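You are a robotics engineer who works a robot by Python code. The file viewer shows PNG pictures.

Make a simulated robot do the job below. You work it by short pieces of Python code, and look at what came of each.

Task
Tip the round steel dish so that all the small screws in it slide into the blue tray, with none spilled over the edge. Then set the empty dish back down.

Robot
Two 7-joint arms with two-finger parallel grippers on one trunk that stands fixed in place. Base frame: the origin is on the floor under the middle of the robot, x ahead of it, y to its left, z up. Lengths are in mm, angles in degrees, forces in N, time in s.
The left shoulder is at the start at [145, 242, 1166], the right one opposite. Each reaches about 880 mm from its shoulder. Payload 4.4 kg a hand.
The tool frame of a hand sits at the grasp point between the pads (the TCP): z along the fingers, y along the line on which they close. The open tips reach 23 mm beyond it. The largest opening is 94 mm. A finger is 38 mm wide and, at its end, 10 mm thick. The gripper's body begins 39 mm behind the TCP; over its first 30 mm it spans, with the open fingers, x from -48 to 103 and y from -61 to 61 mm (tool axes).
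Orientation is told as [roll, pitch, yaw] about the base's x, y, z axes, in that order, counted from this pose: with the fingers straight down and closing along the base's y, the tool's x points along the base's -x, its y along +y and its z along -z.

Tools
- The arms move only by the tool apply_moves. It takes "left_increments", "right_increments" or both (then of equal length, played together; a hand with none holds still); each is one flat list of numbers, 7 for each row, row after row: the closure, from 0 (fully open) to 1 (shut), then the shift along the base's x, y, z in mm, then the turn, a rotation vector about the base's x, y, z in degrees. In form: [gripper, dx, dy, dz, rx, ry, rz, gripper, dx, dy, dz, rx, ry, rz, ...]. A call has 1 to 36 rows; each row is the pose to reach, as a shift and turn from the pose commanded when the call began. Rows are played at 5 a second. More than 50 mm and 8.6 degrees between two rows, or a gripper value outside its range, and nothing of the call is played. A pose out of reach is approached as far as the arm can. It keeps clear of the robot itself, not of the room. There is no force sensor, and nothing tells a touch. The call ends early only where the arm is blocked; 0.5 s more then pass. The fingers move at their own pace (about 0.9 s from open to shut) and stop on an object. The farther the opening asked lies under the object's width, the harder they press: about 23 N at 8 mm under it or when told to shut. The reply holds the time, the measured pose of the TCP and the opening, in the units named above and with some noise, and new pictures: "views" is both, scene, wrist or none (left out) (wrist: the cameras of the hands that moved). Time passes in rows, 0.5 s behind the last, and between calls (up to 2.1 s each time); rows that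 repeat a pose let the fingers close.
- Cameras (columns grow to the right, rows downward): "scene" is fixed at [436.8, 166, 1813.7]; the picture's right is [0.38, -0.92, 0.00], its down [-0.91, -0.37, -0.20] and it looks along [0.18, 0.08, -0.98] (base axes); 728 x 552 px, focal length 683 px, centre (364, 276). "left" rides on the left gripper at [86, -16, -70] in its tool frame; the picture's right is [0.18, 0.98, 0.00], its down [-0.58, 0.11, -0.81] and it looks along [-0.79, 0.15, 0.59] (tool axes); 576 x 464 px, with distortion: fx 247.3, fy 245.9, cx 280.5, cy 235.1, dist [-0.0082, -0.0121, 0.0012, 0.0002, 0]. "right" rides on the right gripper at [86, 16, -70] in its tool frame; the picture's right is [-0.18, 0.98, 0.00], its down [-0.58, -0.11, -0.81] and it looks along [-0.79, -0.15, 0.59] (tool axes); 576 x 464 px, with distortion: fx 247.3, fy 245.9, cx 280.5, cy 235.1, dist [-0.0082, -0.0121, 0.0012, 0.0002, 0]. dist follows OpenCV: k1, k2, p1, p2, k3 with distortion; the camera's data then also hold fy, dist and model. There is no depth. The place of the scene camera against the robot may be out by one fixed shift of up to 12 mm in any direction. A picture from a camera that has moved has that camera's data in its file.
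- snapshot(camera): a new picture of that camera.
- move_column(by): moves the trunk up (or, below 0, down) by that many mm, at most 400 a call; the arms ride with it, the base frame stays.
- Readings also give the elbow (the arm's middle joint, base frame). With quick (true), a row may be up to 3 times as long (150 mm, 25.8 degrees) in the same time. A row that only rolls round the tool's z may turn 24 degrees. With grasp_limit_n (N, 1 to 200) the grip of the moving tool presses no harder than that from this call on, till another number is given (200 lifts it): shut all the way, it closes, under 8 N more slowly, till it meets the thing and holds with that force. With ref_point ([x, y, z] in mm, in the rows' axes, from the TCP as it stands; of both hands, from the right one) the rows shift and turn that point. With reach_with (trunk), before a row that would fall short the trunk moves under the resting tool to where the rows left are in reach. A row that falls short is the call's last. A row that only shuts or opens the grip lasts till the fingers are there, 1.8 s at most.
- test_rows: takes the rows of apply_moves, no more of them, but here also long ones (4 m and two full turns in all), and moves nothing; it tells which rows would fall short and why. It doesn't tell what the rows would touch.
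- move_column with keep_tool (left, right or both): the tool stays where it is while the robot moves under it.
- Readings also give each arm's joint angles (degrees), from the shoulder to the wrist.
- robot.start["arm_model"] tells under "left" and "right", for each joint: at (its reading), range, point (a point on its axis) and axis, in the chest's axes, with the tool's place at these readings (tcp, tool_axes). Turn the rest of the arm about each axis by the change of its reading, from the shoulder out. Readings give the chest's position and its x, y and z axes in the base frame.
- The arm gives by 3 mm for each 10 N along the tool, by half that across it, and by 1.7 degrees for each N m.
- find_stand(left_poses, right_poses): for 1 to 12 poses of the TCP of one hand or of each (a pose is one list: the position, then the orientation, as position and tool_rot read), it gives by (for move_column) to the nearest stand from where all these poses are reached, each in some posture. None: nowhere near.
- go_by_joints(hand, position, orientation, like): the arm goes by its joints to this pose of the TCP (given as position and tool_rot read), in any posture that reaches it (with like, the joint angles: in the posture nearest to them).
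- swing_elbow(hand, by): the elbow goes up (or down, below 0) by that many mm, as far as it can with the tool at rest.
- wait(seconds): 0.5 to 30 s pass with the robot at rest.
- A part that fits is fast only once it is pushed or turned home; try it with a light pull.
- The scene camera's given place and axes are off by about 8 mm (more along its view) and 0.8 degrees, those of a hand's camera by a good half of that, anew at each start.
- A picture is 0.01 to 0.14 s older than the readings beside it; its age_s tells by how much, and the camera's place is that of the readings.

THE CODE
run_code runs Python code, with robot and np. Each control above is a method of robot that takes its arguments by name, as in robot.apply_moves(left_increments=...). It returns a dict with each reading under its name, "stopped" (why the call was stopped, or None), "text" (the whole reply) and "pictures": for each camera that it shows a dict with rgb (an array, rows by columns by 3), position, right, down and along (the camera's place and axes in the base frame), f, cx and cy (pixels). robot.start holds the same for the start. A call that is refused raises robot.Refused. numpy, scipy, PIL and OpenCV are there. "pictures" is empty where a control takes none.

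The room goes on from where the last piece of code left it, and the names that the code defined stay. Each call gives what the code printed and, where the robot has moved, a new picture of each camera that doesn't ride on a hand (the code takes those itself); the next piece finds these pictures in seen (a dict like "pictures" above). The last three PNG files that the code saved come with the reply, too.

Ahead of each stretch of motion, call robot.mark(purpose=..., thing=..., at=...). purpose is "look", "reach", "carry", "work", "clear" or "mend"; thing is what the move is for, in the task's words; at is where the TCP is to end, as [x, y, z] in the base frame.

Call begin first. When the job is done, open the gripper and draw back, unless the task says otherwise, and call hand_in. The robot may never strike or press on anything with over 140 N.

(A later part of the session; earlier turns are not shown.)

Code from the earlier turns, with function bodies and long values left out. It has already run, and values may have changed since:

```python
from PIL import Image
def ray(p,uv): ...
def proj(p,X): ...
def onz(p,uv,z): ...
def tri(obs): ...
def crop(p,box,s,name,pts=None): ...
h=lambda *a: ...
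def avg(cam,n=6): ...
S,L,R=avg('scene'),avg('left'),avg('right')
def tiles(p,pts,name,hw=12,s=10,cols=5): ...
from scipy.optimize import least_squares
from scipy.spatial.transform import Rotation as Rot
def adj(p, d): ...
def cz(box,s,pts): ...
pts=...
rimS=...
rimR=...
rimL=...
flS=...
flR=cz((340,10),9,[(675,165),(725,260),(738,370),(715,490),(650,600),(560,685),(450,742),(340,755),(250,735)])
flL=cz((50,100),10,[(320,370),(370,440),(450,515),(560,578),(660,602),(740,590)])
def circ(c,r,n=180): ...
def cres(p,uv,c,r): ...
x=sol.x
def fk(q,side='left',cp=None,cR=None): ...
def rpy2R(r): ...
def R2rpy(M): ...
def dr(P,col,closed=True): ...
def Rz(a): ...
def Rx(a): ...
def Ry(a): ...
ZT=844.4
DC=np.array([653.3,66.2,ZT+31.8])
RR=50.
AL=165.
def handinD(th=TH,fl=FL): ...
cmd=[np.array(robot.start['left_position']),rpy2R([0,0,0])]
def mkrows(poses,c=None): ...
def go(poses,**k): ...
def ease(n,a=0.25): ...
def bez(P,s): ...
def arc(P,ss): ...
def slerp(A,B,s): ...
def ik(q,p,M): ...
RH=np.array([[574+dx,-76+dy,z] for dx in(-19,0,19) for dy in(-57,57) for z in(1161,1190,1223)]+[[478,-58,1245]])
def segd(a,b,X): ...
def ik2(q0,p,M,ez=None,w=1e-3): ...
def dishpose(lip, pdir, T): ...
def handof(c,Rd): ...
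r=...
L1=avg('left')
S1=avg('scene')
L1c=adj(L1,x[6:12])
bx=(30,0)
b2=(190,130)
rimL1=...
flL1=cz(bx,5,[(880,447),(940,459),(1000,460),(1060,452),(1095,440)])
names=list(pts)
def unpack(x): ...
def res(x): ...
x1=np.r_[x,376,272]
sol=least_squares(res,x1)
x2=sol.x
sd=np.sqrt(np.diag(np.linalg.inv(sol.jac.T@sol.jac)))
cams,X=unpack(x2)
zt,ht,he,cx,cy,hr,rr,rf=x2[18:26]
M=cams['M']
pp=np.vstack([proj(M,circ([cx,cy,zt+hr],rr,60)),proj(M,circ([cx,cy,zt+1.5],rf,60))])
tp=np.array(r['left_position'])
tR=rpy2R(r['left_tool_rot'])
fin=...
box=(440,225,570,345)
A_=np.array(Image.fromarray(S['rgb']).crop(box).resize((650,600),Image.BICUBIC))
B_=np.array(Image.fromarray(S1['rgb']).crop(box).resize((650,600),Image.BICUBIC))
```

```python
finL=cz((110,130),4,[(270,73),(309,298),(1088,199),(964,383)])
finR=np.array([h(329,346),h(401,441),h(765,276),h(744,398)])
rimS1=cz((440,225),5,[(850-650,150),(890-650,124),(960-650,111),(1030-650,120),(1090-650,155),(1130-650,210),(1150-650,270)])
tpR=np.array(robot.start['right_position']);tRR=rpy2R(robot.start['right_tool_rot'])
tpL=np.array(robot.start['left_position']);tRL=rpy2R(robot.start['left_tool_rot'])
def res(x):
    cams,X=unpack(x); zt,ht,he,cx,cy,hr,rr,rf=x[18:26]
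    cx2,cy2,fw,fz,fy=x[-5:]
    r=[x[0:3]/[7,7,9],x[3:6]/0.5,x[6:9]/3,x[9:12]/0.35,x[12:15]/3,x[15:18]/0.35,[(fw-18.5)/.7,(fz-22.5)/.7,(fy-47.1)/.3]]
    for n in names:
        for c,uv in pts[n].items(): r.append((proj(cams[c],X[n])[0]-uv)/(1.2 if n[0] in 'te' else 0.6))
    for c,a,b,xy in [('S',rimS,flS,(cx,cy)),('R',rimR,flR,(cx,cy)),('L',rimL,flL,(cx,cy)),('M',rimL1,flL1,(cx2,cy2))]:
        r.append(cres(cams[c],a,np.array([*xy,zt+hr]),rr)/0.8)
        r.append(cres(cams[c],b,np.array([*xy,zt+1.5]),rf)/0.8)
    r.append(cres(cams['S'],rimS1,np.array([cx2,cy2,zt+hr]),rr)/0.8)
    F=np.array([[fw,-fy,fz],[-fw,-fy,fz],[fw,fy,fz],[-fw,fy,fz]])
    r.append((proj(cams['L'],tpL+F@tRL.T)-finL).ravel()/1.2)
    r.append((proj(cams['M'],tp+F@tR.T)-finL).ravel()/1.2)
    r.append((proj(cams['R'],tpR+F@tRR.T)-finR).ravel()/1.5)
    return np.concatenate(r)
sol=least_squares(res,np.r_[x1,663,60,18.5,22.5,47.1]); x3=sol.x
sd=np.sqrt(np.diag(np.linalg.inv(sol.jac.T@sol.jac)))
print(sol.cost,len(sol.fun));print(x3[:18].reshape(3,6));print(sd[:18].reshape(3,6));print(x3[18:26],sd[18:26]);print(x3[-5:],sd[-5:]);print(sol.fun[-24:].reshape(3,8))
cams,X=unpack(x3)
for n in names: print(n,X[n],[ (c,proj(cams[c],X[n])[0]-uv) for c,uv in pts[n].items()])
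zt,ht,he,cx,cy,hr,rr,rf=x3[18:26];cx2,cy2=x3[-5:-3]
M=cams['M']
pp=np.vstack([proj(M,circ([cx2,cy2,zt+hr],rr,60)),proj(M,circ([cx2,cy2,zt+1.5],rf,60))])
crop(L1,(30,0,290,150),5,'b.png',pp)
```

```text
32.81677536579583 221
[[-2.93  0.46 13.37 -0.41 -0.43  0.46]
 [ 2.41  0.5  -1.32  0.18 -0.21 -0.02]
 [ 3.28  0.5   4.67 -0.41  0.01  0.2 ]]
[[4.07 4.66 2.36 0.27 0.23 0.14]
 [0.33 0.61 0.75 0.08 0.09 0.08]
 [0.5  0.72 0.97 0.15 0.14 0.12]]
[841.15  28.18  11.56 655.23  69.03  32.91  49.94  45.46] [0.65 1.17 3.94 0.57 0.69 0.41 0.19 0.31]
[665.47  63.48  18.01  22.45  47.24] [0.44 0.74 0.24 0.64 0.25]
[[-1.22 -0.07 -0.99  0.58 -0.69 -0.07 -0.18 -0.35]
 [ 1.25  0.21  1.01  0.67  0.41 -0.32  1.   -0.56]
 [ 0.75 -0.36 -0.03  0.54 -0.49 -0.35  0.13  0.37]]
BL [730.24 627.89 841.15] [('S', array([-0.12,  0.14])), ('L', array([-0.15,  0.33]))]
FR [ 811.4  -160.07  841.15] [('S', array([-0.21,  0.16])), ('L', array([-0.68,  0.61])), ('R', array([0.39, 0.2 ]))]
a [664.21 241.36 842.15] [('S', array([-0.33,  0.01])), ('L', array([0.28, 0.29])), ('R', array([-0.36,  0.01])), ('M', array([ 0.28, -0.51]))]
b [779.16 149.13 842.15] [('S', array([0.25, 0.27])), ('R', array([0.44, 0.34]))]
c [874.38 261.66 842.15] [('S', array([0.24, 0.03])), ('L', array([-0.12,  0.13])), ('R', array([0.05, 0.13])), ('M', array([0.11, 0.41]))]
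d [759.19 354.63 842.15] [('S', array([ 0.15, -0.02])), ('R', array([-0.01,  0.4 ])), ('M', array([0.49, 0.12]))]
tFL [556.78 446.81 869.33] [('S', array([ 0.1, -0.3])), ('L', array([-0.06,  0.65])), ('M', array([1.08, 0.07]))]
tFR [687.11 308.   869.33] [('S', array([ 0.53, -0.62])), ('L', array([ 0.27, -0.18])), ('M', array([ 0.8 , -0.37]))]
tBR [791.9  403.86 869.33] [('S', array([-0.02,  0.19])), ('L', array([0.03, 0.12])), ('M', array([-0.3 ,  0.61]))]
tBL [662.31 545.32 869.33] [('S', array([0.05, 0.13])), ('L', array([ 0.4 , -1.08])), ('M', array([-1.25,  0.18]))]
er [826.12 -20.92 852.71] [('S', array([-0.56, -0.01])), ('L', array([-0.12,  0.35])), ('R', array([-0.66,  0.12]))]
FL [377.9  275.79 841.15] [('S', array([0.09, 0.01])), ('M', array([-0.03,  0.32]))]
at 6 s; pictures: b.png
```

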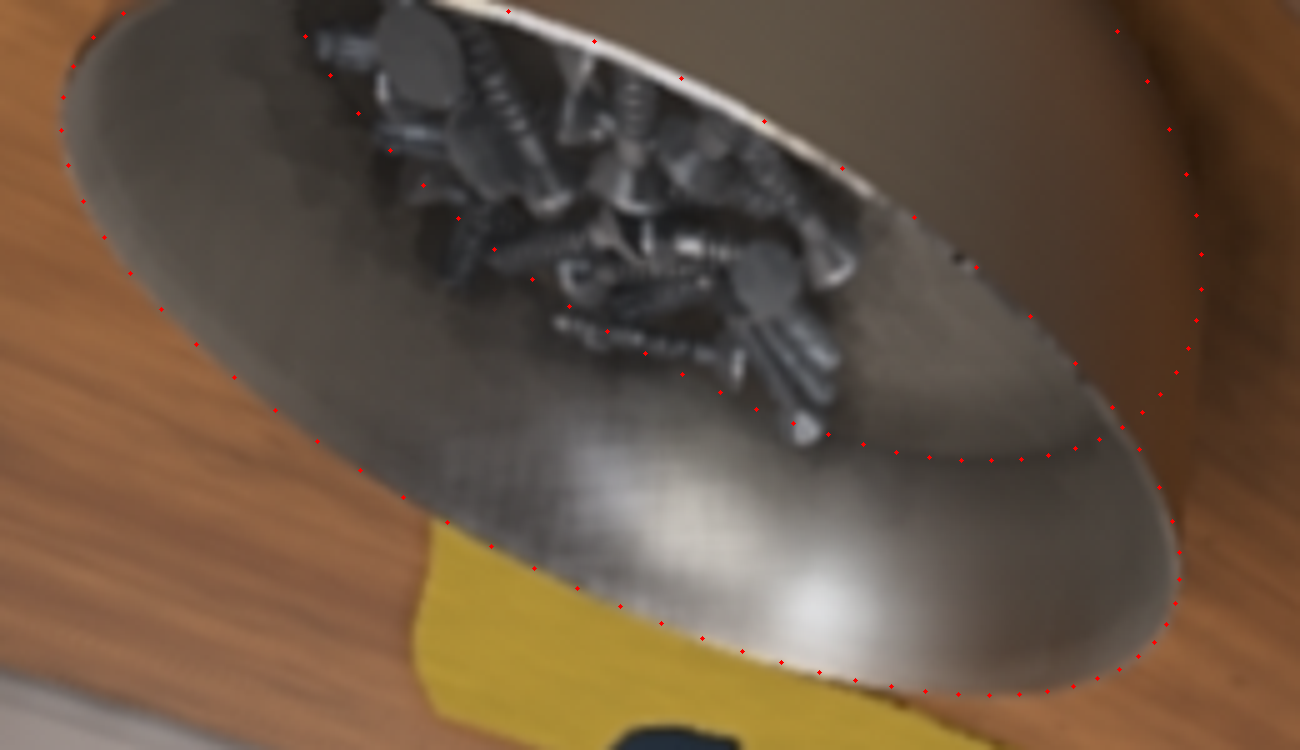

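```python
ZT=zt; DH=hr; DC0=np.array([cx,cy,zt+hr]); DC=np.array([cx2,cy2,zt+hr])
tD=np.array([46.0,3.5,2.5]); RD=handinD(35,6.3)[1]
Rg=Rz(AL)@RD; pg=DC+Rz(AL)@tD; print(pg)
TC=np.mean([X[n] for n in['tFL','tFR','tBR','tBL']],0); ZW=TC[2]; TC[2]=ZT
U=(X['tFR']-X['tFL']+X['tBR']-X['tBL']);U/=np.linalg.norm(U);V=np.cross([0,0,1],U);print(TC,ZW,U)
PD=133.
def boxp(xs,ys,zs): return np.array([[a,b,c] for a in np.linspace(*xs,5) for b in np.linspace(*ys,9) for c in np.linspace(*zs,6)])
sph=np.random.default_rng(0).normal(size=(400,3));sph/=np.linalg.norm(sph,axis=1,keepdims=True)
HAND=np.vstack([boxp((-19,19),(-22,22),(-39,23)),boxp((-28,28),(-47,47),(-105,-39)),boxp((-49,0),(-28,28),(-105,-45)),circ([0,0,-105],47,24),circ([0,0,-125],47,24),sph*58+[0,0,-162],boxp((80,120),(-38,0),(-100,-55))])
DISH=np.vstack([circ([0,0,0],50,48),circ([0,0,-16],48.5,48),circ([0,0,-33],47,48)])
def clear(c,Rd):
    p,M=handof(c,Rd);out=[]
    for Q in (c+DISH@Rd.T,p+HAND@M.T):
        u=np.abs((Q-TC)@U);v=np.abs((Q-TC)@V)
        wall=(u<105)&(v<82)&~((u<83)&(v<60))
        out.append((Q[:,2]-np.where(wall,ZW,ZT+3)).min())
    return np.array(out)
for T in range(0,136,10):
    lip=TC+U*12+[0,0,40]
    c,Rd=dishpose(lip,PD,T);print(T,'lowest lip height over table (dish, hand):',(40-clear(c,Rd)).round())
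def lipat(T):
    return TC+U*np.interp(T,[0,60,100,130],[-10,5,14,16])+[0,0,np.interp(T,[0,20,40,60,80,100,110,120,130],[88,72,54,40,29,27,31,38,50])]
Ts=[0,15,30,45,60,70,80,90,95,100,105,110,115,120,125,130]
for T in Ts: print(T,clear(*dishpose(lipat(T),PD,T)).round())
c0,Rd0=dishpose(lipat(0),PD,0)
test=[(pg,Rg,.7),(pg+[0,0,40],Rg,1)]+[(*handof(DC+(c0-DC)*s+[0,0,40*(1-s)],Rz(AL+(PD+90-AL)*s)),1) for s in(.25,.5,.75)]+[(*handof(*dishpose(lipat(T),PD,T)),1) for T in Ts]
print(robot.test_rows(left_increments=mkrows(test))['text'])
q=np.array(r['left_joint angles'])
for p,M_,g in test:
    q=ik(q,p,M_);print(q.round(),fk(q)[2][3].round())
```

```text
[620.13  72.01 876.56]
[674.52 426.   841.15] 869.329894556452 [ 0.68 -0.73  0.  ]
0 lowest lip height over table (dish, hand): [61. 58.]
10 lowest lip height over table (dish, hand): [49. 48.]
20 lowest lip height over table (dish, hand): [36. 37.]
30 lowest lip height over table (dish, hand): [30. 26.]
40 lowest lip height over table (dish, hand): [26. 18.]
50 lowest lip height over table (dish, hand): [22. 14.]
60 lowest lip height over table (dish, hand): [17. 11.]
70 lowest lip height over table (dish, hand): [11.  8.]
80 lowest lip height over table (dish, hand): [6. 5.]
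90 lowest lip height over table (dish, hand): [3. 3.]
100 lowest lip height over table (dish, hand): [3. 3.]
110 lowest lip height over table (dish, hand): [ 3. 14.]
120 lowest lip height over table (dish, hand): [ 3. 27.]
130 lowest lip height over table (dish, hand): [ 3. 46.]
0 [27. 30.]
15 [39. 34.]
30 [33. 37.]
45 [26. 34.]
60 [23. 29.]
70 [23. 27.]
80 [23. 24.]
90 [25. 25.]
95 [24. 25.]
100 [24. 24.]
105 [26. 21.]
110 [28. 17.]
115 [32. 14.]
120 [35. 11.]
125 [41.  8.]
130 [47.  4.]
rows 21 max step [76.3 15. ]
every row is in reach
[  99.   35.  -95.   97. -113.   99.  -16.] [ 521.  299. 1145.]
[ 102.   37.  -93.   99. -110.  101.  -17.] [ 522.  306. 1169.]
[ 100.   45.  -92.  100. -106.  103.  -11.] [ 508.  359. 1172.]
[  97.   52.  -91.   97. -102.  104.   -7.] [ 488.  405. 1176.]
[ 96.  58. -90.  92. -98. 104.  -5.] [ 467.  442. 1180.]
[ 94.  63. -90.  82. -95. 104.  -5.] [ 451.  465. 1180.]
[ 91.  69. -85.  89. -94.  92.  -4.] [ 424.  497. 1187.]
[ 87.  75. -81.  95. -93.  78.  -3.] [ 391.  527. 1189.]
[ 82.  81. -77. 100. -92.  62.  -4.] [ 355.  553. 1191.]
[ 75.  87. -74. 104. -90.  45.  -7.] [ 320.  574. 1192.]
[ 71.  90. -72. 105. -85.  32. -12.] [ 299.  583. 1192.]
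[ 64.  91. -70. 106. -75.  21. -23.] [ 281.  591. 1188.]
[ 49.  91. -56. 105. -52.  14. -48.] [ 259.  599. 1165.]
[ 38.  88. -44. 104. -43.  14. -60.] [ 244.  603. 1139.]
[ 29.  84. -32. 103. -37.  15. -69.] [ 227.  604. 1108.]
[ 22.  79. -23. 102. -35.  18. -75.] [ 210.  602. 1075.]
[ 18.  74. -16. 101. -33.  21. -80.] [ 195.  595. 1043.]
[ 15.  69. -11. 100. -31.  24. -84.] [ 183.  586. 1012.]
[ 14.  63.  -6.  99. -30.  27. -88.] [173. 573. 984.]
[ 13.  59.  -3.  98. -29.  30. -91.] [166. 560. 960.]
[ 12.  55.   1.  97. -27.  33. -94.] [161. 545. 938.]
at 6 s; pictures: scene
```

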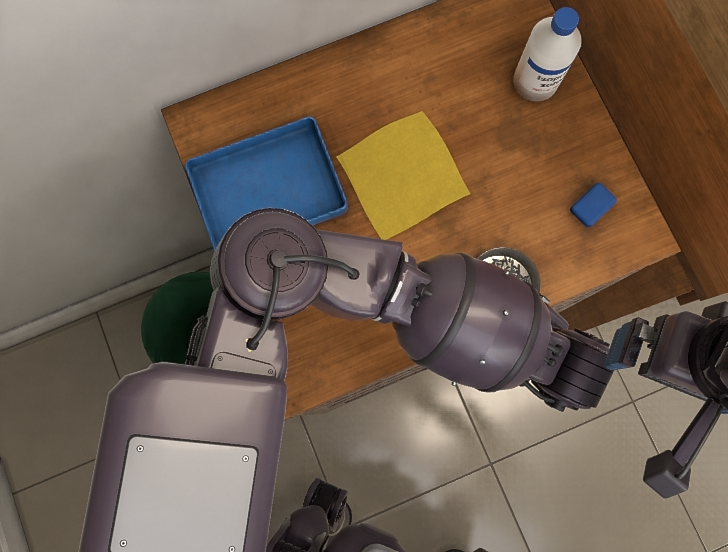

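```python
robot.mark(purpose="reach",thing="round steel dish",at=[float(v) for v in pg])
ss=ease(8,0.3)
path=arc([cmd[0],np.r_[pg[:2],cmd[0][2]-8],pg+[0,0,25],pg],ss)
gs=[0.3,0.55,0.68,0.7,0.7,0.7,0.7,0.7]
rows=[(p,Rg,g) for p,g in zip(path,gs)]+[(pg,Rg,0.78),(pg,Rg,0.88),(pg,Rg,1.0)]
print(np.array(path))
r=go(rows)
L2=avg('left',4)
Image.fromarray(L2['rgb']).resize((1152,928),Image.LANCZOS).save('a.png')
```

```text
[[599.61  65.64 929.13]
 [606.04  67.64 925.61]
 [613.29  69.89 918.19]
 [617.6   71.22 908.46]
 [619.48  71.81 897.88]
 [620.06  71.99 887.23]
 [620.13  72.01 879.65]
 [620.13  72.01 876.56]]
rows 11 max step [10.8  0.3]
time_s: 8.5
left_position: [620.2, 71.6, 875.4]
left_tool_rot: [-7.7, -35.0, 79.4]
left_width: 10.5
left_joint angles: [100.5, 34.2, -97.3, 96.6, -111.5, 97.2, -15.5]
left_elbow: [522.4, 296.1, 1155.4]
right_position: [573.9, -75.8, 1184.1]
right_tool_rot: [0.0, -0.1, 0.0]
right_width: 94.1
right_joint angles: [104.3, 52.5, -54.3, 106.8, -77.0, 107.2, -99.6]
right_elbow: [488.9, -393.9, 1238.7]
left joints allow a turn about the tool's z of: [160.0, -200.0]
trunk travel left (down, up): [-175.0, 213.0]
chest position: [105.5, -0.4, 1166.9]
chest axes: [[0.9575, 0.0, -0.2883], [0.0, 1.0, 0.0], [0.2883, 0.0, 0.9575]]
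at 9 s; pictures: scene, a.png
```

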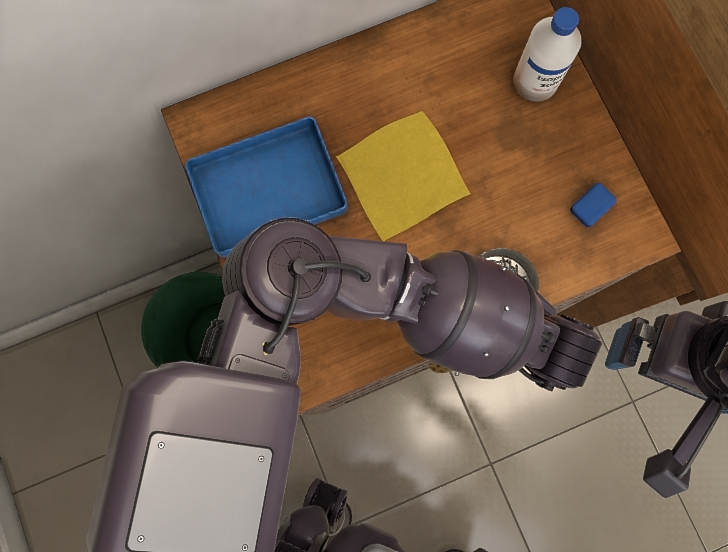

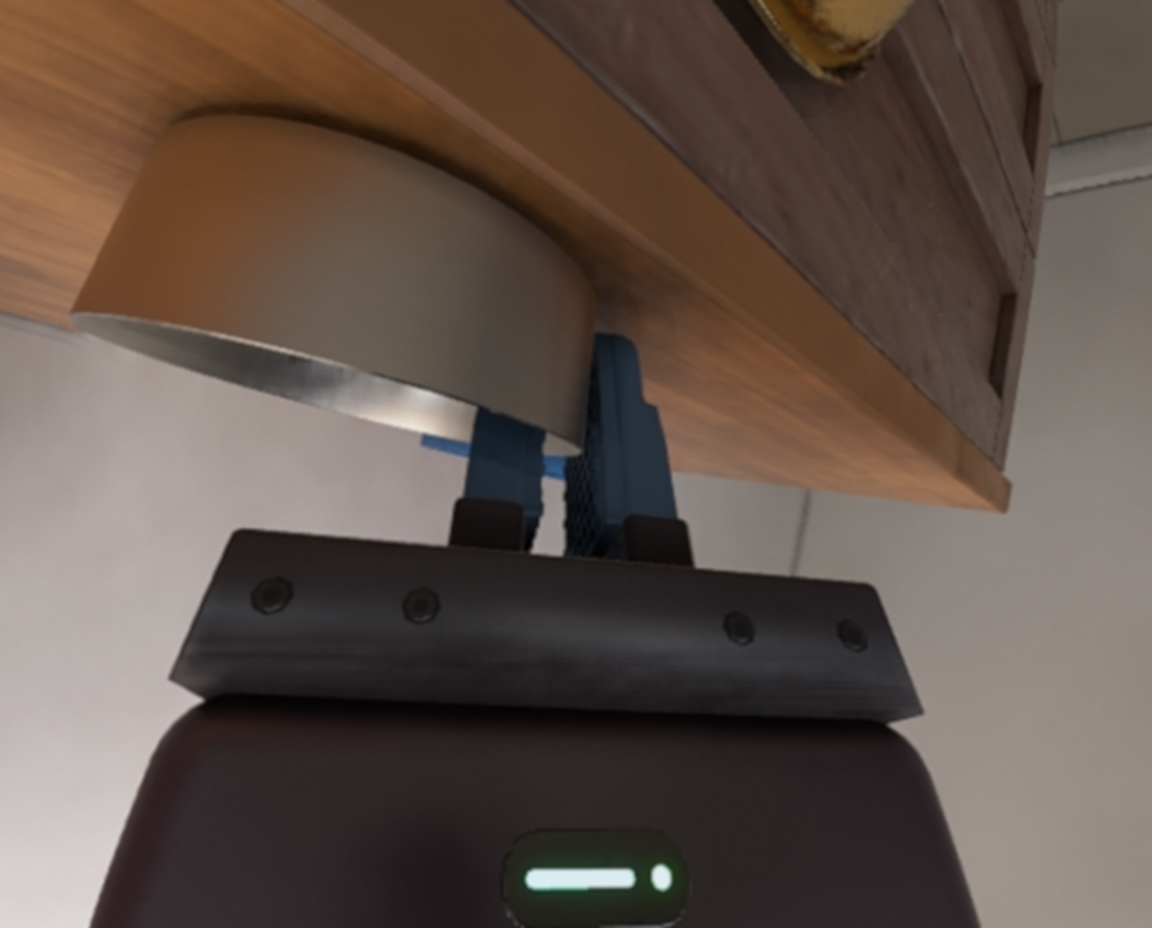

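```python
M2=adj(L2,x3[6:12])
rim2=np.array([h(*k) for k in [(72,318),(100,314),(150,320),(220,332),(300,351),(380,376),(450,398),(560,437),(582,451),(560,456),(440,431),(360,417),(280,396),(200,373),(120,345),(85,329)]])
base2=np.array([h(*k) for k in [(180,120),(230,114),(300,121),(370,140),(440,169),(510,208),(565,250),(590,282)]])
def dfit(cam,rim,base,c,Rd):
    def f(y):
        Rn=Rot.from_rotvec(np.radians([y[3],y[4],0])).as_matrix()
        Rn=Rd@Rn;out=[]
        for uv,ring in((rim,circ([0,0,0],50,1500)),(base,circ([0,0,-DH],46.4,1500))):
            if len(uv)==0:continue
            q=proj(cam,c+y[:3]+ring@Rn.T);t=np.roll(q,-1,0)-q;t/=np.linalg.norm(t,axis=1,keepdims=True)
            i=np.argmin(np.linalg.norm(uv[:,None]-q[None],axis=2),1);e=uv-q[i]
            out.append(e[:,0]*t[i,1]-e[:,1]*t[i,0])
        return np.concatenate(out+[y*0.02])
    s=least_squares(f,np.zeros(5));y=s.x
    print('shift',y[:3],'tilt',y[3:],'rms',np.sqrt(np.mean(s.fun**2)))
    return c+y[:3],Rd@Rot.from_rotvec(np.radians([y[3],y[4],0])).as_matrix()
c2,Rd2=dfit(M2,rim2,base2,DC,Rz(AL))
pp=np.vstack([proj(M2,c2+circ([0,0,0],50,60)@Rd2.T),proj(M2,c2+circ([0,0,-DH],46.4,60)@Rd2.T)])
crop(L2,(20,40,360,290),4,'a.png',pp)
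```

```text
shift [-1.28  1.45 -0.86] tilt [-0.17 -0.35] rms 0.6642286553024898
at 9 s; pictures: a.png
```

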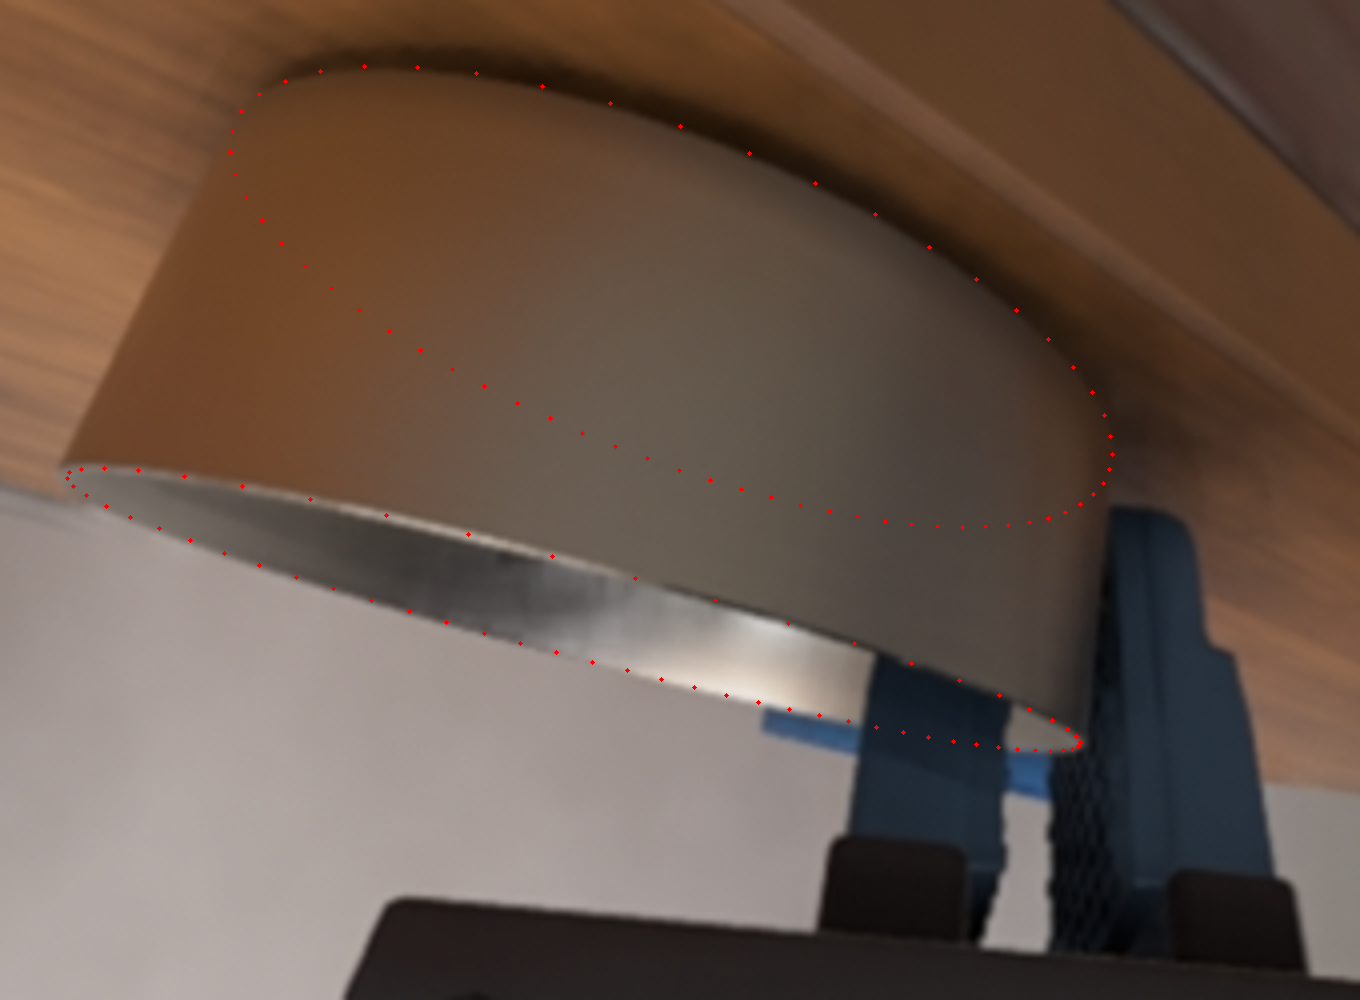

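```python
c0,Rd0=dishpose(lipat(0),PD,0)
robot.mark(purpose="carry",thing="round steel dish",at=[float(v) for v in handof(c0,Rd0)[0]])
rows=[(pg+np.array([0,4*s*s,36*s]),Rg,1.0) for s in ease(5,0.4)]
r=go(rows)
L3=avg('left',4)
Image.fromarray(np.hstack([L2['rgb'][:320,:380],L3['rgb'][:320,:380]])).resize((1520,640),Image.LANCZOS).save('a.png')
```

```text
rows 5 max step [11.  0.]
time_s: 10.1
left_position: [621.6, 76.2, 913.4]
left_tool_rot: [-7.5, -35.0, 79.4]
left_width: 9.8
left_joint angles: [103.1, 36.7, -95.5, 99.4, -108.9, 99.4, -16.3]
left_elbow: [522.1, 303.8, 1175.8]
right_position: [574.0, -75.8, 1183.9]
right_tool_rot: [0.0, 0.0, 0.0]
right_width: 94.1
right_joint angles: [104.3, 52.5, -54.3, 106.8, -77.0, 107.2, -99.6]
right_elbow: [488.9, -393.9, 1238.7]
left joints allow a turn about the tool's z of: [160.0, -190.0]
trunk travel left (down, up): [-175.0, 213.0]
chest position: [105.7, -0.4, 1166.8]
chest axes: [[0.9574, 0.0, -0.2886], [0.0, 1.0, 0.0], [0.2886, 0.0, 0.9574]]
at 10 s; pictures: scene, a.png
```

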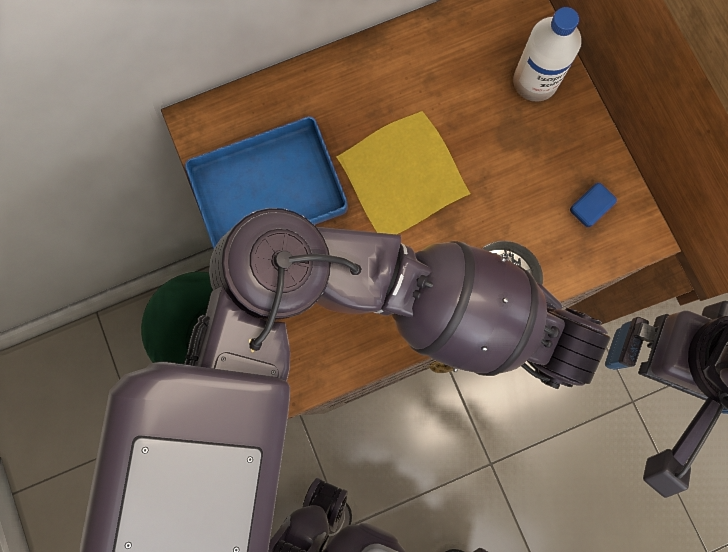

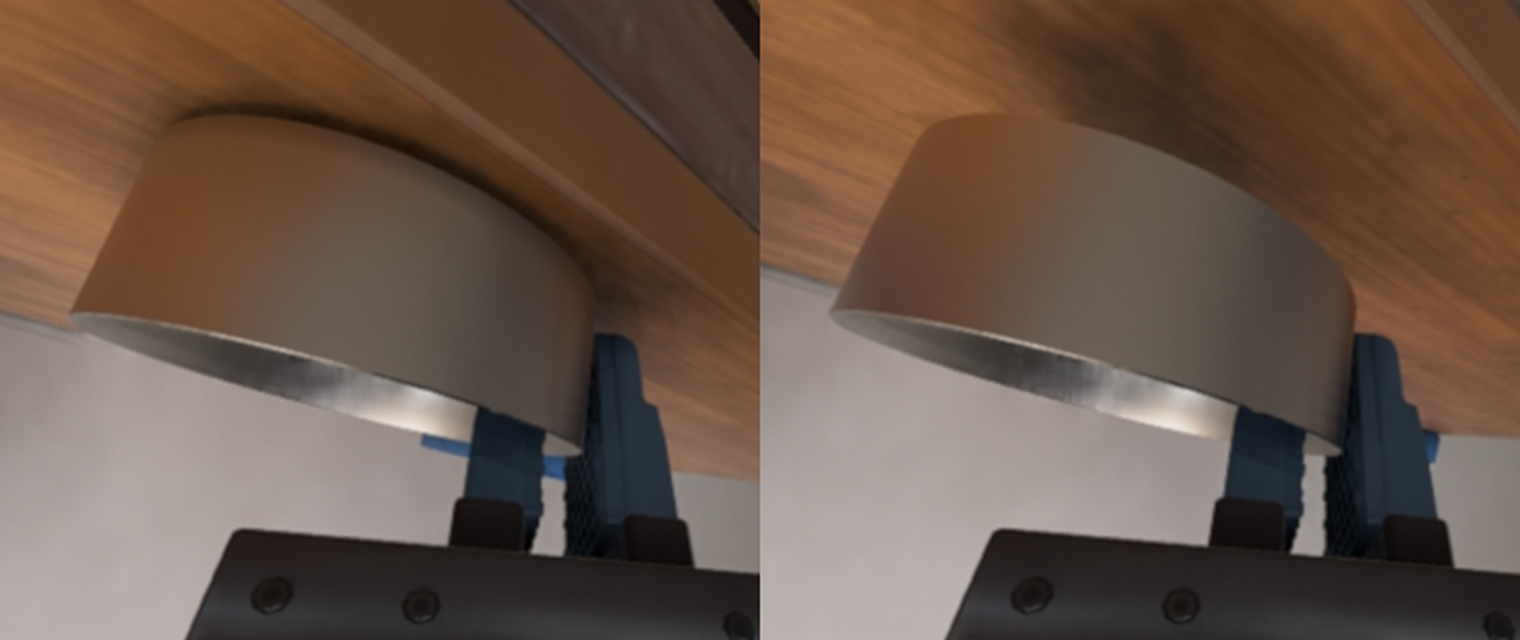

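```python
PD=139.
def lipat(T):
    return TC+U*np.interp(T,[0,60,100,130],[-6,7,14,16])+[0,0,np.interp(T,[0,20,40,60,80,100,110,120,125,130],[88,72,54,39,28,26,29,38,45,55])]
Rs=Rz(AL);cs=cmd[0]-Rs@tD;lip_s=cs+Rs@np.array([0,-RR,0])
N=24
sc=np.r_[ease(15,0.35),np.ones(N-15)]
Tt=np.r_[np.zeros(9),55*ease(N-9,0.25)]
rows=[]
for s,T in zip(sc,Tt):
    d=lip_s-lipat(0)
    lip=lipat(T)+d*np.array([1-s,1-s,(1-s)**3])
    c,Rd=dishpose(lip,(AL-90)+(PD-(AL-90))*s,T)
    rows.append((*handof(c,Rd),1.0));print(round(T),lip.round(),clear(c,Rd).round())
t=robot.test_rows(left_increments=mkrows(rows+[(*handof(*dishpose(lipat(T),PD,T)),1) for T in range(60,131,7)]))['text'];print(t)
assert 'every row' in t
robot.mark(purpose="carry",thing="round steel dish",at=[float(v) for v in rows[-1][0]])
r=go(rows)
L4=avg('left',4)
Image.fromarray(L4['rgb']).resize((1152,928),Image.LANCZOS).save('a.png')
```

```text
0 [678. 121. 911.] [34. 37.]
0 [678. 132. 913.] [36. 39.]
0 [678. 149. 915.] [38. 42.]
0 [677. 171. 918.] [41. 45.]
0 [676. 199. 922.] [44. 48.]
0 [676. 229. 924.] [47. 50.]
0 [675. 258. 926.] [49. 52.]
0 [674. 288. 927.] [50. 54.]
0 [673. 318. 928.] [26. 55.]
1 [673. 348. 928.] [26. 55.]
3 [672. 375. 926.] [25. 34.]
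7 [672. 397. 924.] [25. 32.]
11 [673. 413. 920.] [32. 33.]
16 [673. 423. 916.] [36. 34.]
21 [673. 427. 913.] [39. 40.]
25 [674. 426. 908.] [36. 39.]
30 [675. 426. 904.] [33. 39.]
35 [676. 425. 900.] [30. 38.]
39 [676. 424. 896.] [28. 36.]
44 [677. 423. 892.] [26. 34.]
48 [678. 423. 889.] [25. 33.]
52 [678. 422. 886.] [24. 32.]
54 [678. 422. 885.] [24. 31.]
55 [679. 422. 884.] [23. 30.]
rows 35 max step [29.  7.]
every row is in reach
rows 24 max step [29.   6.1]
time_s: 15.3
left_position: [669.1, 368.2, 929.2]
left_tool_rot: [-3.8, 20.2, 142.7]
left_width: 10.2
left_joint angles: [82.8, 84.2, -81.2, 102.1, -92.8, 49.2, 2.6]
left_elbow: [339.2, 563.0, 1201.6]
right_position: [573.9, -75.6, 1184.1]
right_tool_rot: [0.0, -0.1, 0.0]
right_width: 94.1
right_joint angles: [104.2, 52.5, -54.4, 106.8, -77.0, 107.2, -99.7]
right_elbow: [488.9, -393.9, 1238.7]
left joints allow a turn about the tool's z of: [170.0, -170.0]
trunk travel left (down, up): [-175.0, 213.0]
chest position: [105.2, -0.2, 1167.4]
chest axes: [[0.958, -0.0001, -0.2868], [0.0, 1.0, -0.0002], [0.2868, 0.0002, 0.958]]
at 15 s; pictures: scene, a.png
```

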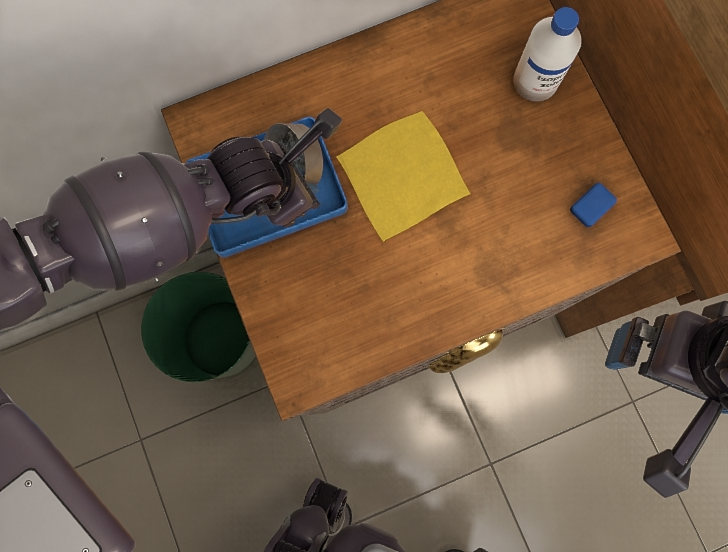

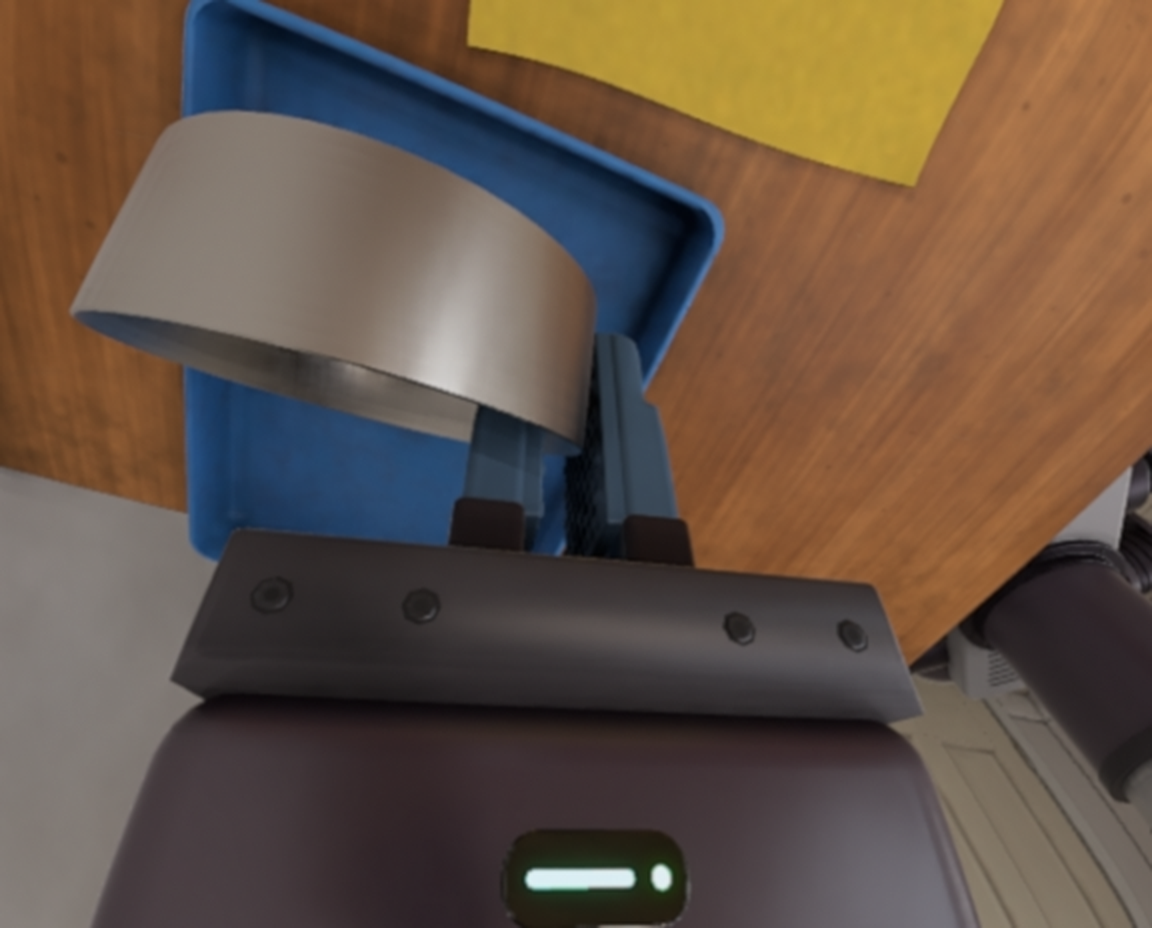

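```python
M4=adj(L4,x3[6:12])
print(proj(M4,[X[n] for n in['tFR','tBR','tBL']]+[lipat(55)])*2)
Ts=[57,60.5,64.5,68.5,72,75.5,78.5,81]+list(np.linspace(83,121,21))+[122]
rows=[(*handof(*dishpose(lipat(T),PD,T)),1.0) for T in Ts]
print(np.array([clear(*dishpose(lipat(T),PD,T)) for T in Ts]).min(0))
t=robot.test_rows(left_increments=mkrows(rows))['text'];print(t)
assert 'every row' in t
robot.mark(purpose="work",thing="tip the screws from the round steel dish into the blue tray",at=[float(v) for v in rows[-1][0]])
r=go(rows)
print(rows[-1][0],R2rpy(rows[-1][1]))
L5=avg('left',3)
Image.fromarray(L5['rgb']).resize((1152,928),Image.LANCZOS).save('a.png')
S5=avg('scene',3);crop(S5,(150,80,400,290),5,'b.png')
```

```text
[[708.44 216.2 ]
 [182.53 -12.85]
 [186.02 548.88]
 [386.44 419.92]]
[22.02  9.99]
rows 30 max step [2.9 4. ]
every row is in reach
rows 30 max step [2.9 4. ]
time_s: 22.0
left_position: [631.7, 401.0, 925.3]
left_tool_rot: [47.6, 85.7, -168.3]
left_width: 9.6
left_joint angles: [11.9, 54.2, 1.1, 101.8, -49.7, 24.3, -73.7]
left_elbow: [157.0, 545.2, 937.2]
right_position: [574.1, -75.7, 1183.9]
right_tool_rot: [0.0, 0.0, 0.0]
right_width: 94.1
right_joint angles: [104.2, 52.5, -54.4, 106.8, -77.0, 107.2, -99.7]
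right_elbow: [488.9, -393.9, 1238.7]
left joints allow a turn about the tool's z of: [110.0, -340.0]
trunk travel left (down, up): [-175.0, 213.0]
chest position: [105.4, -0.3, 1167.3]
chest axes: [[0.9579, 0.0, -0.287], [0.0, 1.0, -0.0001], [0.287, 0.0001, 0.9579]]
[631.87 399.93 926.  ] [  46.62   85.41 -169.13]
at 22 s; pictures: scene, a.png, b.png
```

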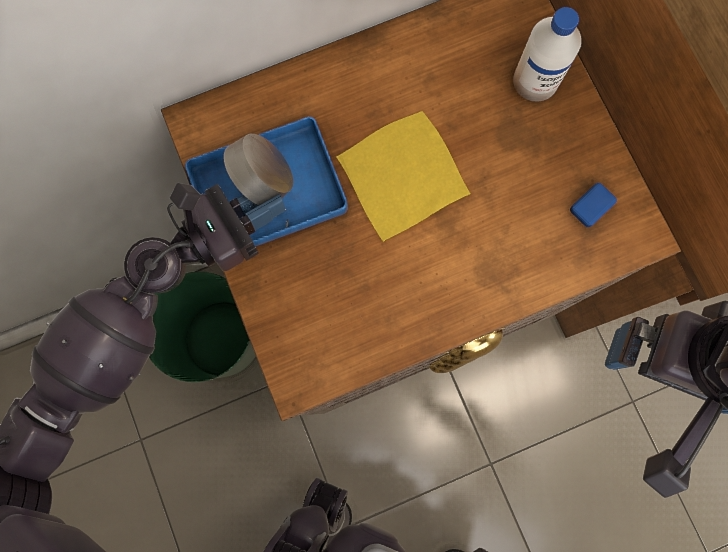

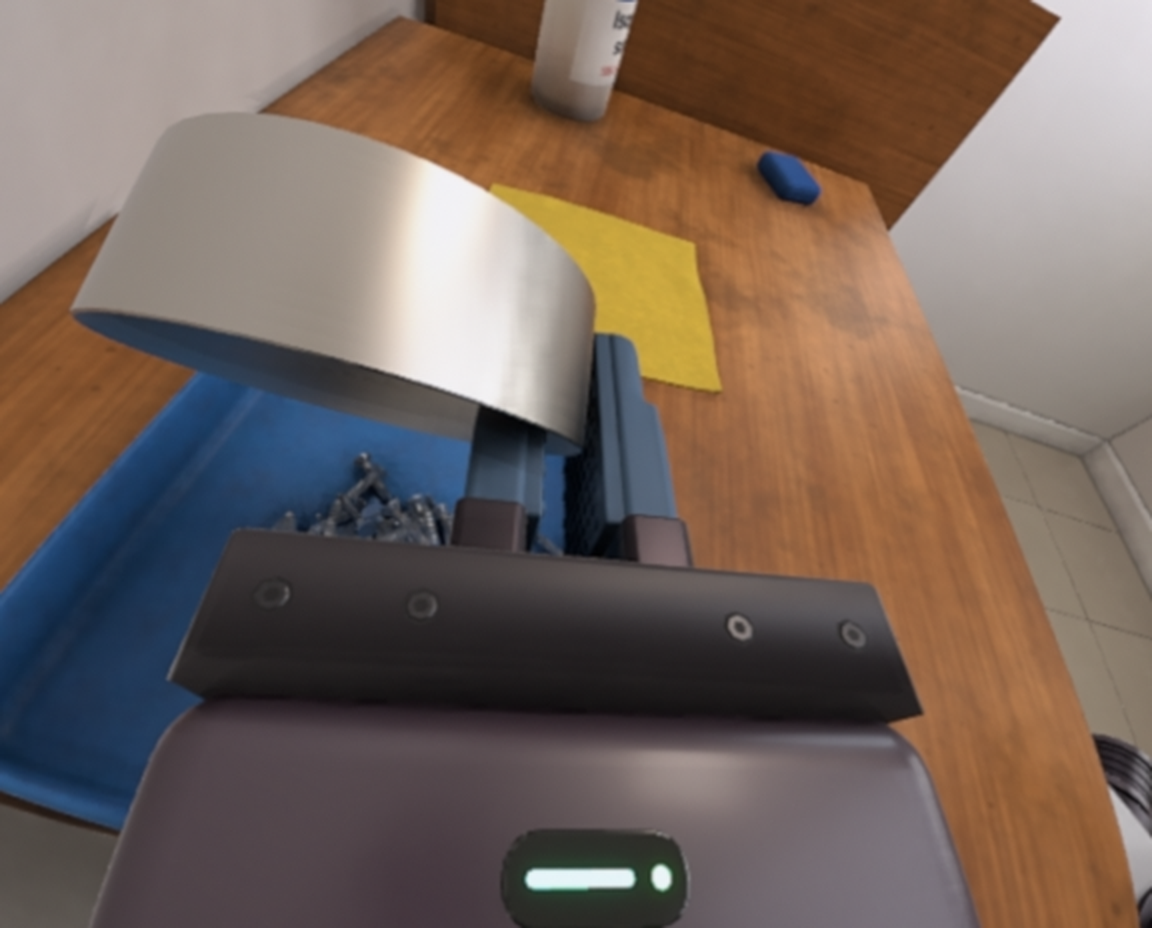

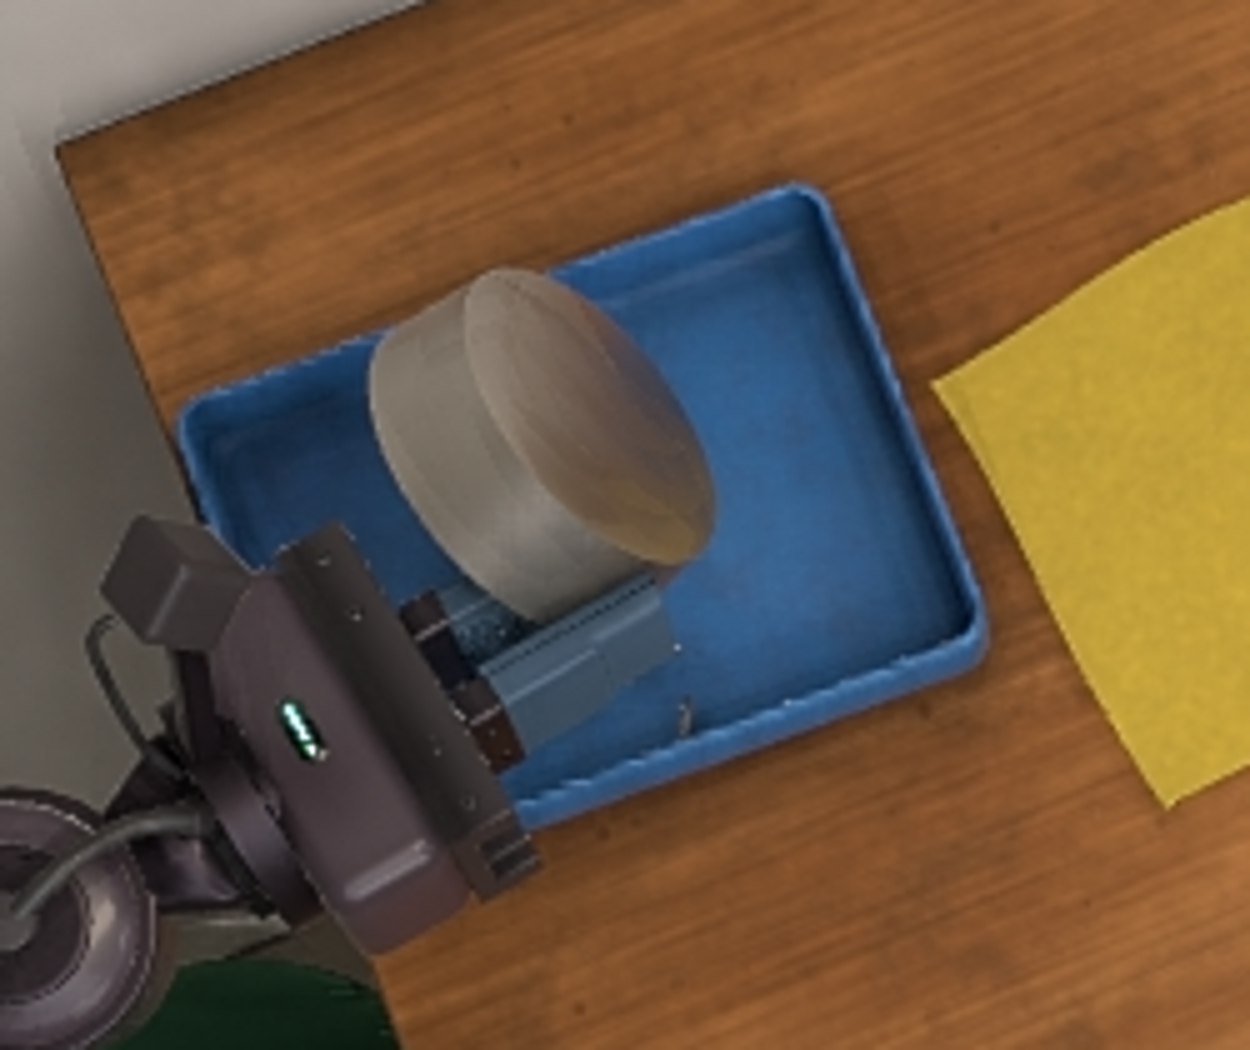

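```python
crop(L5,(20,130,310,290),5,'a.png')
DS=np.array([661.,70.,DC[2]]);Rs=Rz(AL);lip_e=DS+Rs@np.array([0,-RR,0])
def back(N=34):
    Tt=np.r_[122*(1-ease(23,0.2)),np.zeros(N-23)]
    sc=np.r_[np.zeros(12),ease(17,0.35),np.ones(N-29)]
    zt_=np.interp(np.arange(N),[0,3,8,14,19,23,25,27,28,29,30,31,32,33],[43,48,54,72,90,86,78,65,57,49,42,37,34,DC[2]-ZT-0.3])
    rows=[]
    for s,T,z in zip(sc,Tt,zt_):
        lip=lipat(T)*(1-s)+lip_e*s;lip[2]=ZT+z
        c,Rd=dishpose(lip,PD+((AL-90)-PD)*s,T)
        rows.append((*handof(c,Rd),1.0));print(round(T),lip.round(),clear(c,Rd).round())
    return rows
rowsb=back()
print(robot.test_rows(left_increments=mkrows(rowsb))['text'])
q=np.array(r['left_joint angles'])
for p,M_,g in rowsb:
    q=ik(q,p,M_);P=fk(q)[2];print(q.round(),P[3].round(),round(segd(P[4],P[5],RH)))
```

```text
121 [685. 415. 884.] [40. 14.]
118 [685. 415. 886.] [42. 19.]
114 [685. 415. 887.] [43. 26.]
109 [684. 415. 889.] [45. 35.]
102 [684. 416. 890.] [46. 45.]
96 [684. 416. 892.] [47. 48.]
90 [683. 417. 893.] [49. 48.]
83 [682. 418. 894.] [49. 48.]
77 [681. 419. 895.] [46. 48.]
71 [681. 420. 898.] [46. 50.]
64 [680. 420. 901.] [45. 51.]
58 [679. 421. 904.] [45. 52.]
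51 [678. 418. 907.] [45. 52.]
45 [677. 411. 910.] [45. 53.]
39 [676. 399. 913.] [38. 54.]
32 [675. 382. 917.] [28. 54.]
26 [674. 362. 920.] [24. 53.]
19 [673. 337. 924.] [24. 71.]
13 [673. 312. 928.] [27. 67.]
8 [673. 287. 931.] [55. 65.]
4 [673. 261. 930.] [53. 60.]
1 [673. 235. 929.] [52. 57.]
0 [673. 209. 928.] [51. 55.]
0 [673. 183. 927.] [50. 54.]
0 [673. 162. 923.] [46. 50.]
0 [674. 144. 919.] [42. 46.]
0 [674. 131. 913.] [36. 39.]
0 [674. 123. 906.] [29. 33.]
0 [674. 118. 898.] [21. 25.]
0 [674. 118. 890.] [13. 17.]
0 [674. 118. 883.] [ 6. 10.]
0 [674. 118. 878.] [1. 5.]
0 [674. 118. 875.] [-2.  2.]
0 [674. 118. 874.] [-3.  0.]
rows 34 max step [26.2  8.3]
every row is in reach
[ 12.  57.  -0. 103. -50.  23. -71.] [160. 553. 949.] 561
[ 12.  61.  -3. 104. -51.  20. -68.] [165. 566. 969.] 555
[ 14.  67.  -7. 105. -52.  17. -63.] [ 175.  582. 1002.] 546
[ 17.  75. -15. 106. -53.  13. -56.] [ 192.  598. 1051.] 535
[ 26.  85. -28. 107. -55.   9. -48.] [ 218.  607. 1110.] 521
[ 43.  92. -49. 109. -61.   6. -36.] [ 245.  603. 1165.] 507
[ 66.  95. -74. 109. -76.   7. -17.] [ 268.  594. 1204.] 493
[ 75.  94. -82. 109. -86.  14.  -5.] [ 281.  589. 1216.] 479
[ 78.  93. -82. 108. -89.  22.  -1.] [ 291.  584. 1217.] 465
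[ 81.  91. -83. 107. -90.  31.   1.] [ 303.  579. 1218.] 451
[ 84.  89. -83. 106. -91.  39.   2.] [ 317.  573. 1218.] 437
[ 86.  87. -84. 104. -91.  47.   2.] [ 331.  565. 1217.] 423
[ 89.  84. -84. 102. -90.  54.   2.] [ 348.  555. 1216.] 406
[ 91.  81. -85. 101. -90.  62.   1.] [ 366.  544. 1215.] 386
[ 93.  77. -87.  99. -91.  68.   1.] [ 386.  529. 1214.] 362
[ 95.  74. -88.  98. -91.  75.  -0.] [ 406.  512. 1213.] 334
[ 97.  69. -90.  98. -92.  80.  -1.] [ 426.  492. 1212.] 301
[ 99.  65. -91.  98. -93.  86.  -2.] [ 447.  468. 1211.] 264
[101.  60. -93.  97. -94.  91.  -3.] [ 465.  442. 1210.] 227
[102.  56. -95.  98. -95.  95.  -4.] [ 481.  417. 1209.] 194
[103.  52. -97.  98. -97.  97.  -5.] [ 493.  393. 1207.] 167
[104.  48. -98.  98. -98.  99.  -7.] [ 502.  372. 1205.] 146
[ 105.   46.  -98.   99. -100.   99.   -8.] [ 508.  355. 1204.] 129
[ 106.   43.  -98.  100. -101.   99.  -10.] [ 513.  340. 1204.] 116
[ 106.   41.  -99.  101. -103.   98.  -11.] [ 516.  327. 1202.] 111
[ 106.   40.  -99.  101. -104.   97.  -12.] [ 519.  317. 1200.] 110
[ 106.   38.  -99.  101. -106.   97.  -13.] [ 521.  308. 1196.] 112
[ 106.   37. -100.  100. -107.   96.  -14.] [ 522.  302. 1192.] 115
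[ 105.   36. -100.  100. -107.   96.  -14.] [ 523.  299. 1187.] 120
[ 104.   36. -100.  100. -108.   95.  -14.] [ 523.  297. 1182.] 127
[ 104.   35. -101.   99. -109.   95.  -14.] [ 523.  296. 1177.] 133
[ 104.   35. -101.   99. -109.   94.  -14.] [ 524.  295. 1174.] 137
[ 103.   35. -101.   98. -109.   94.  -14.] [ 524.  294. 1172.] 139
[ 103.   35. -101.   98. -109.   94.  -14.] [ 524.  294. 1171.] 140
at 22 s; pictures: scene, a.png
```

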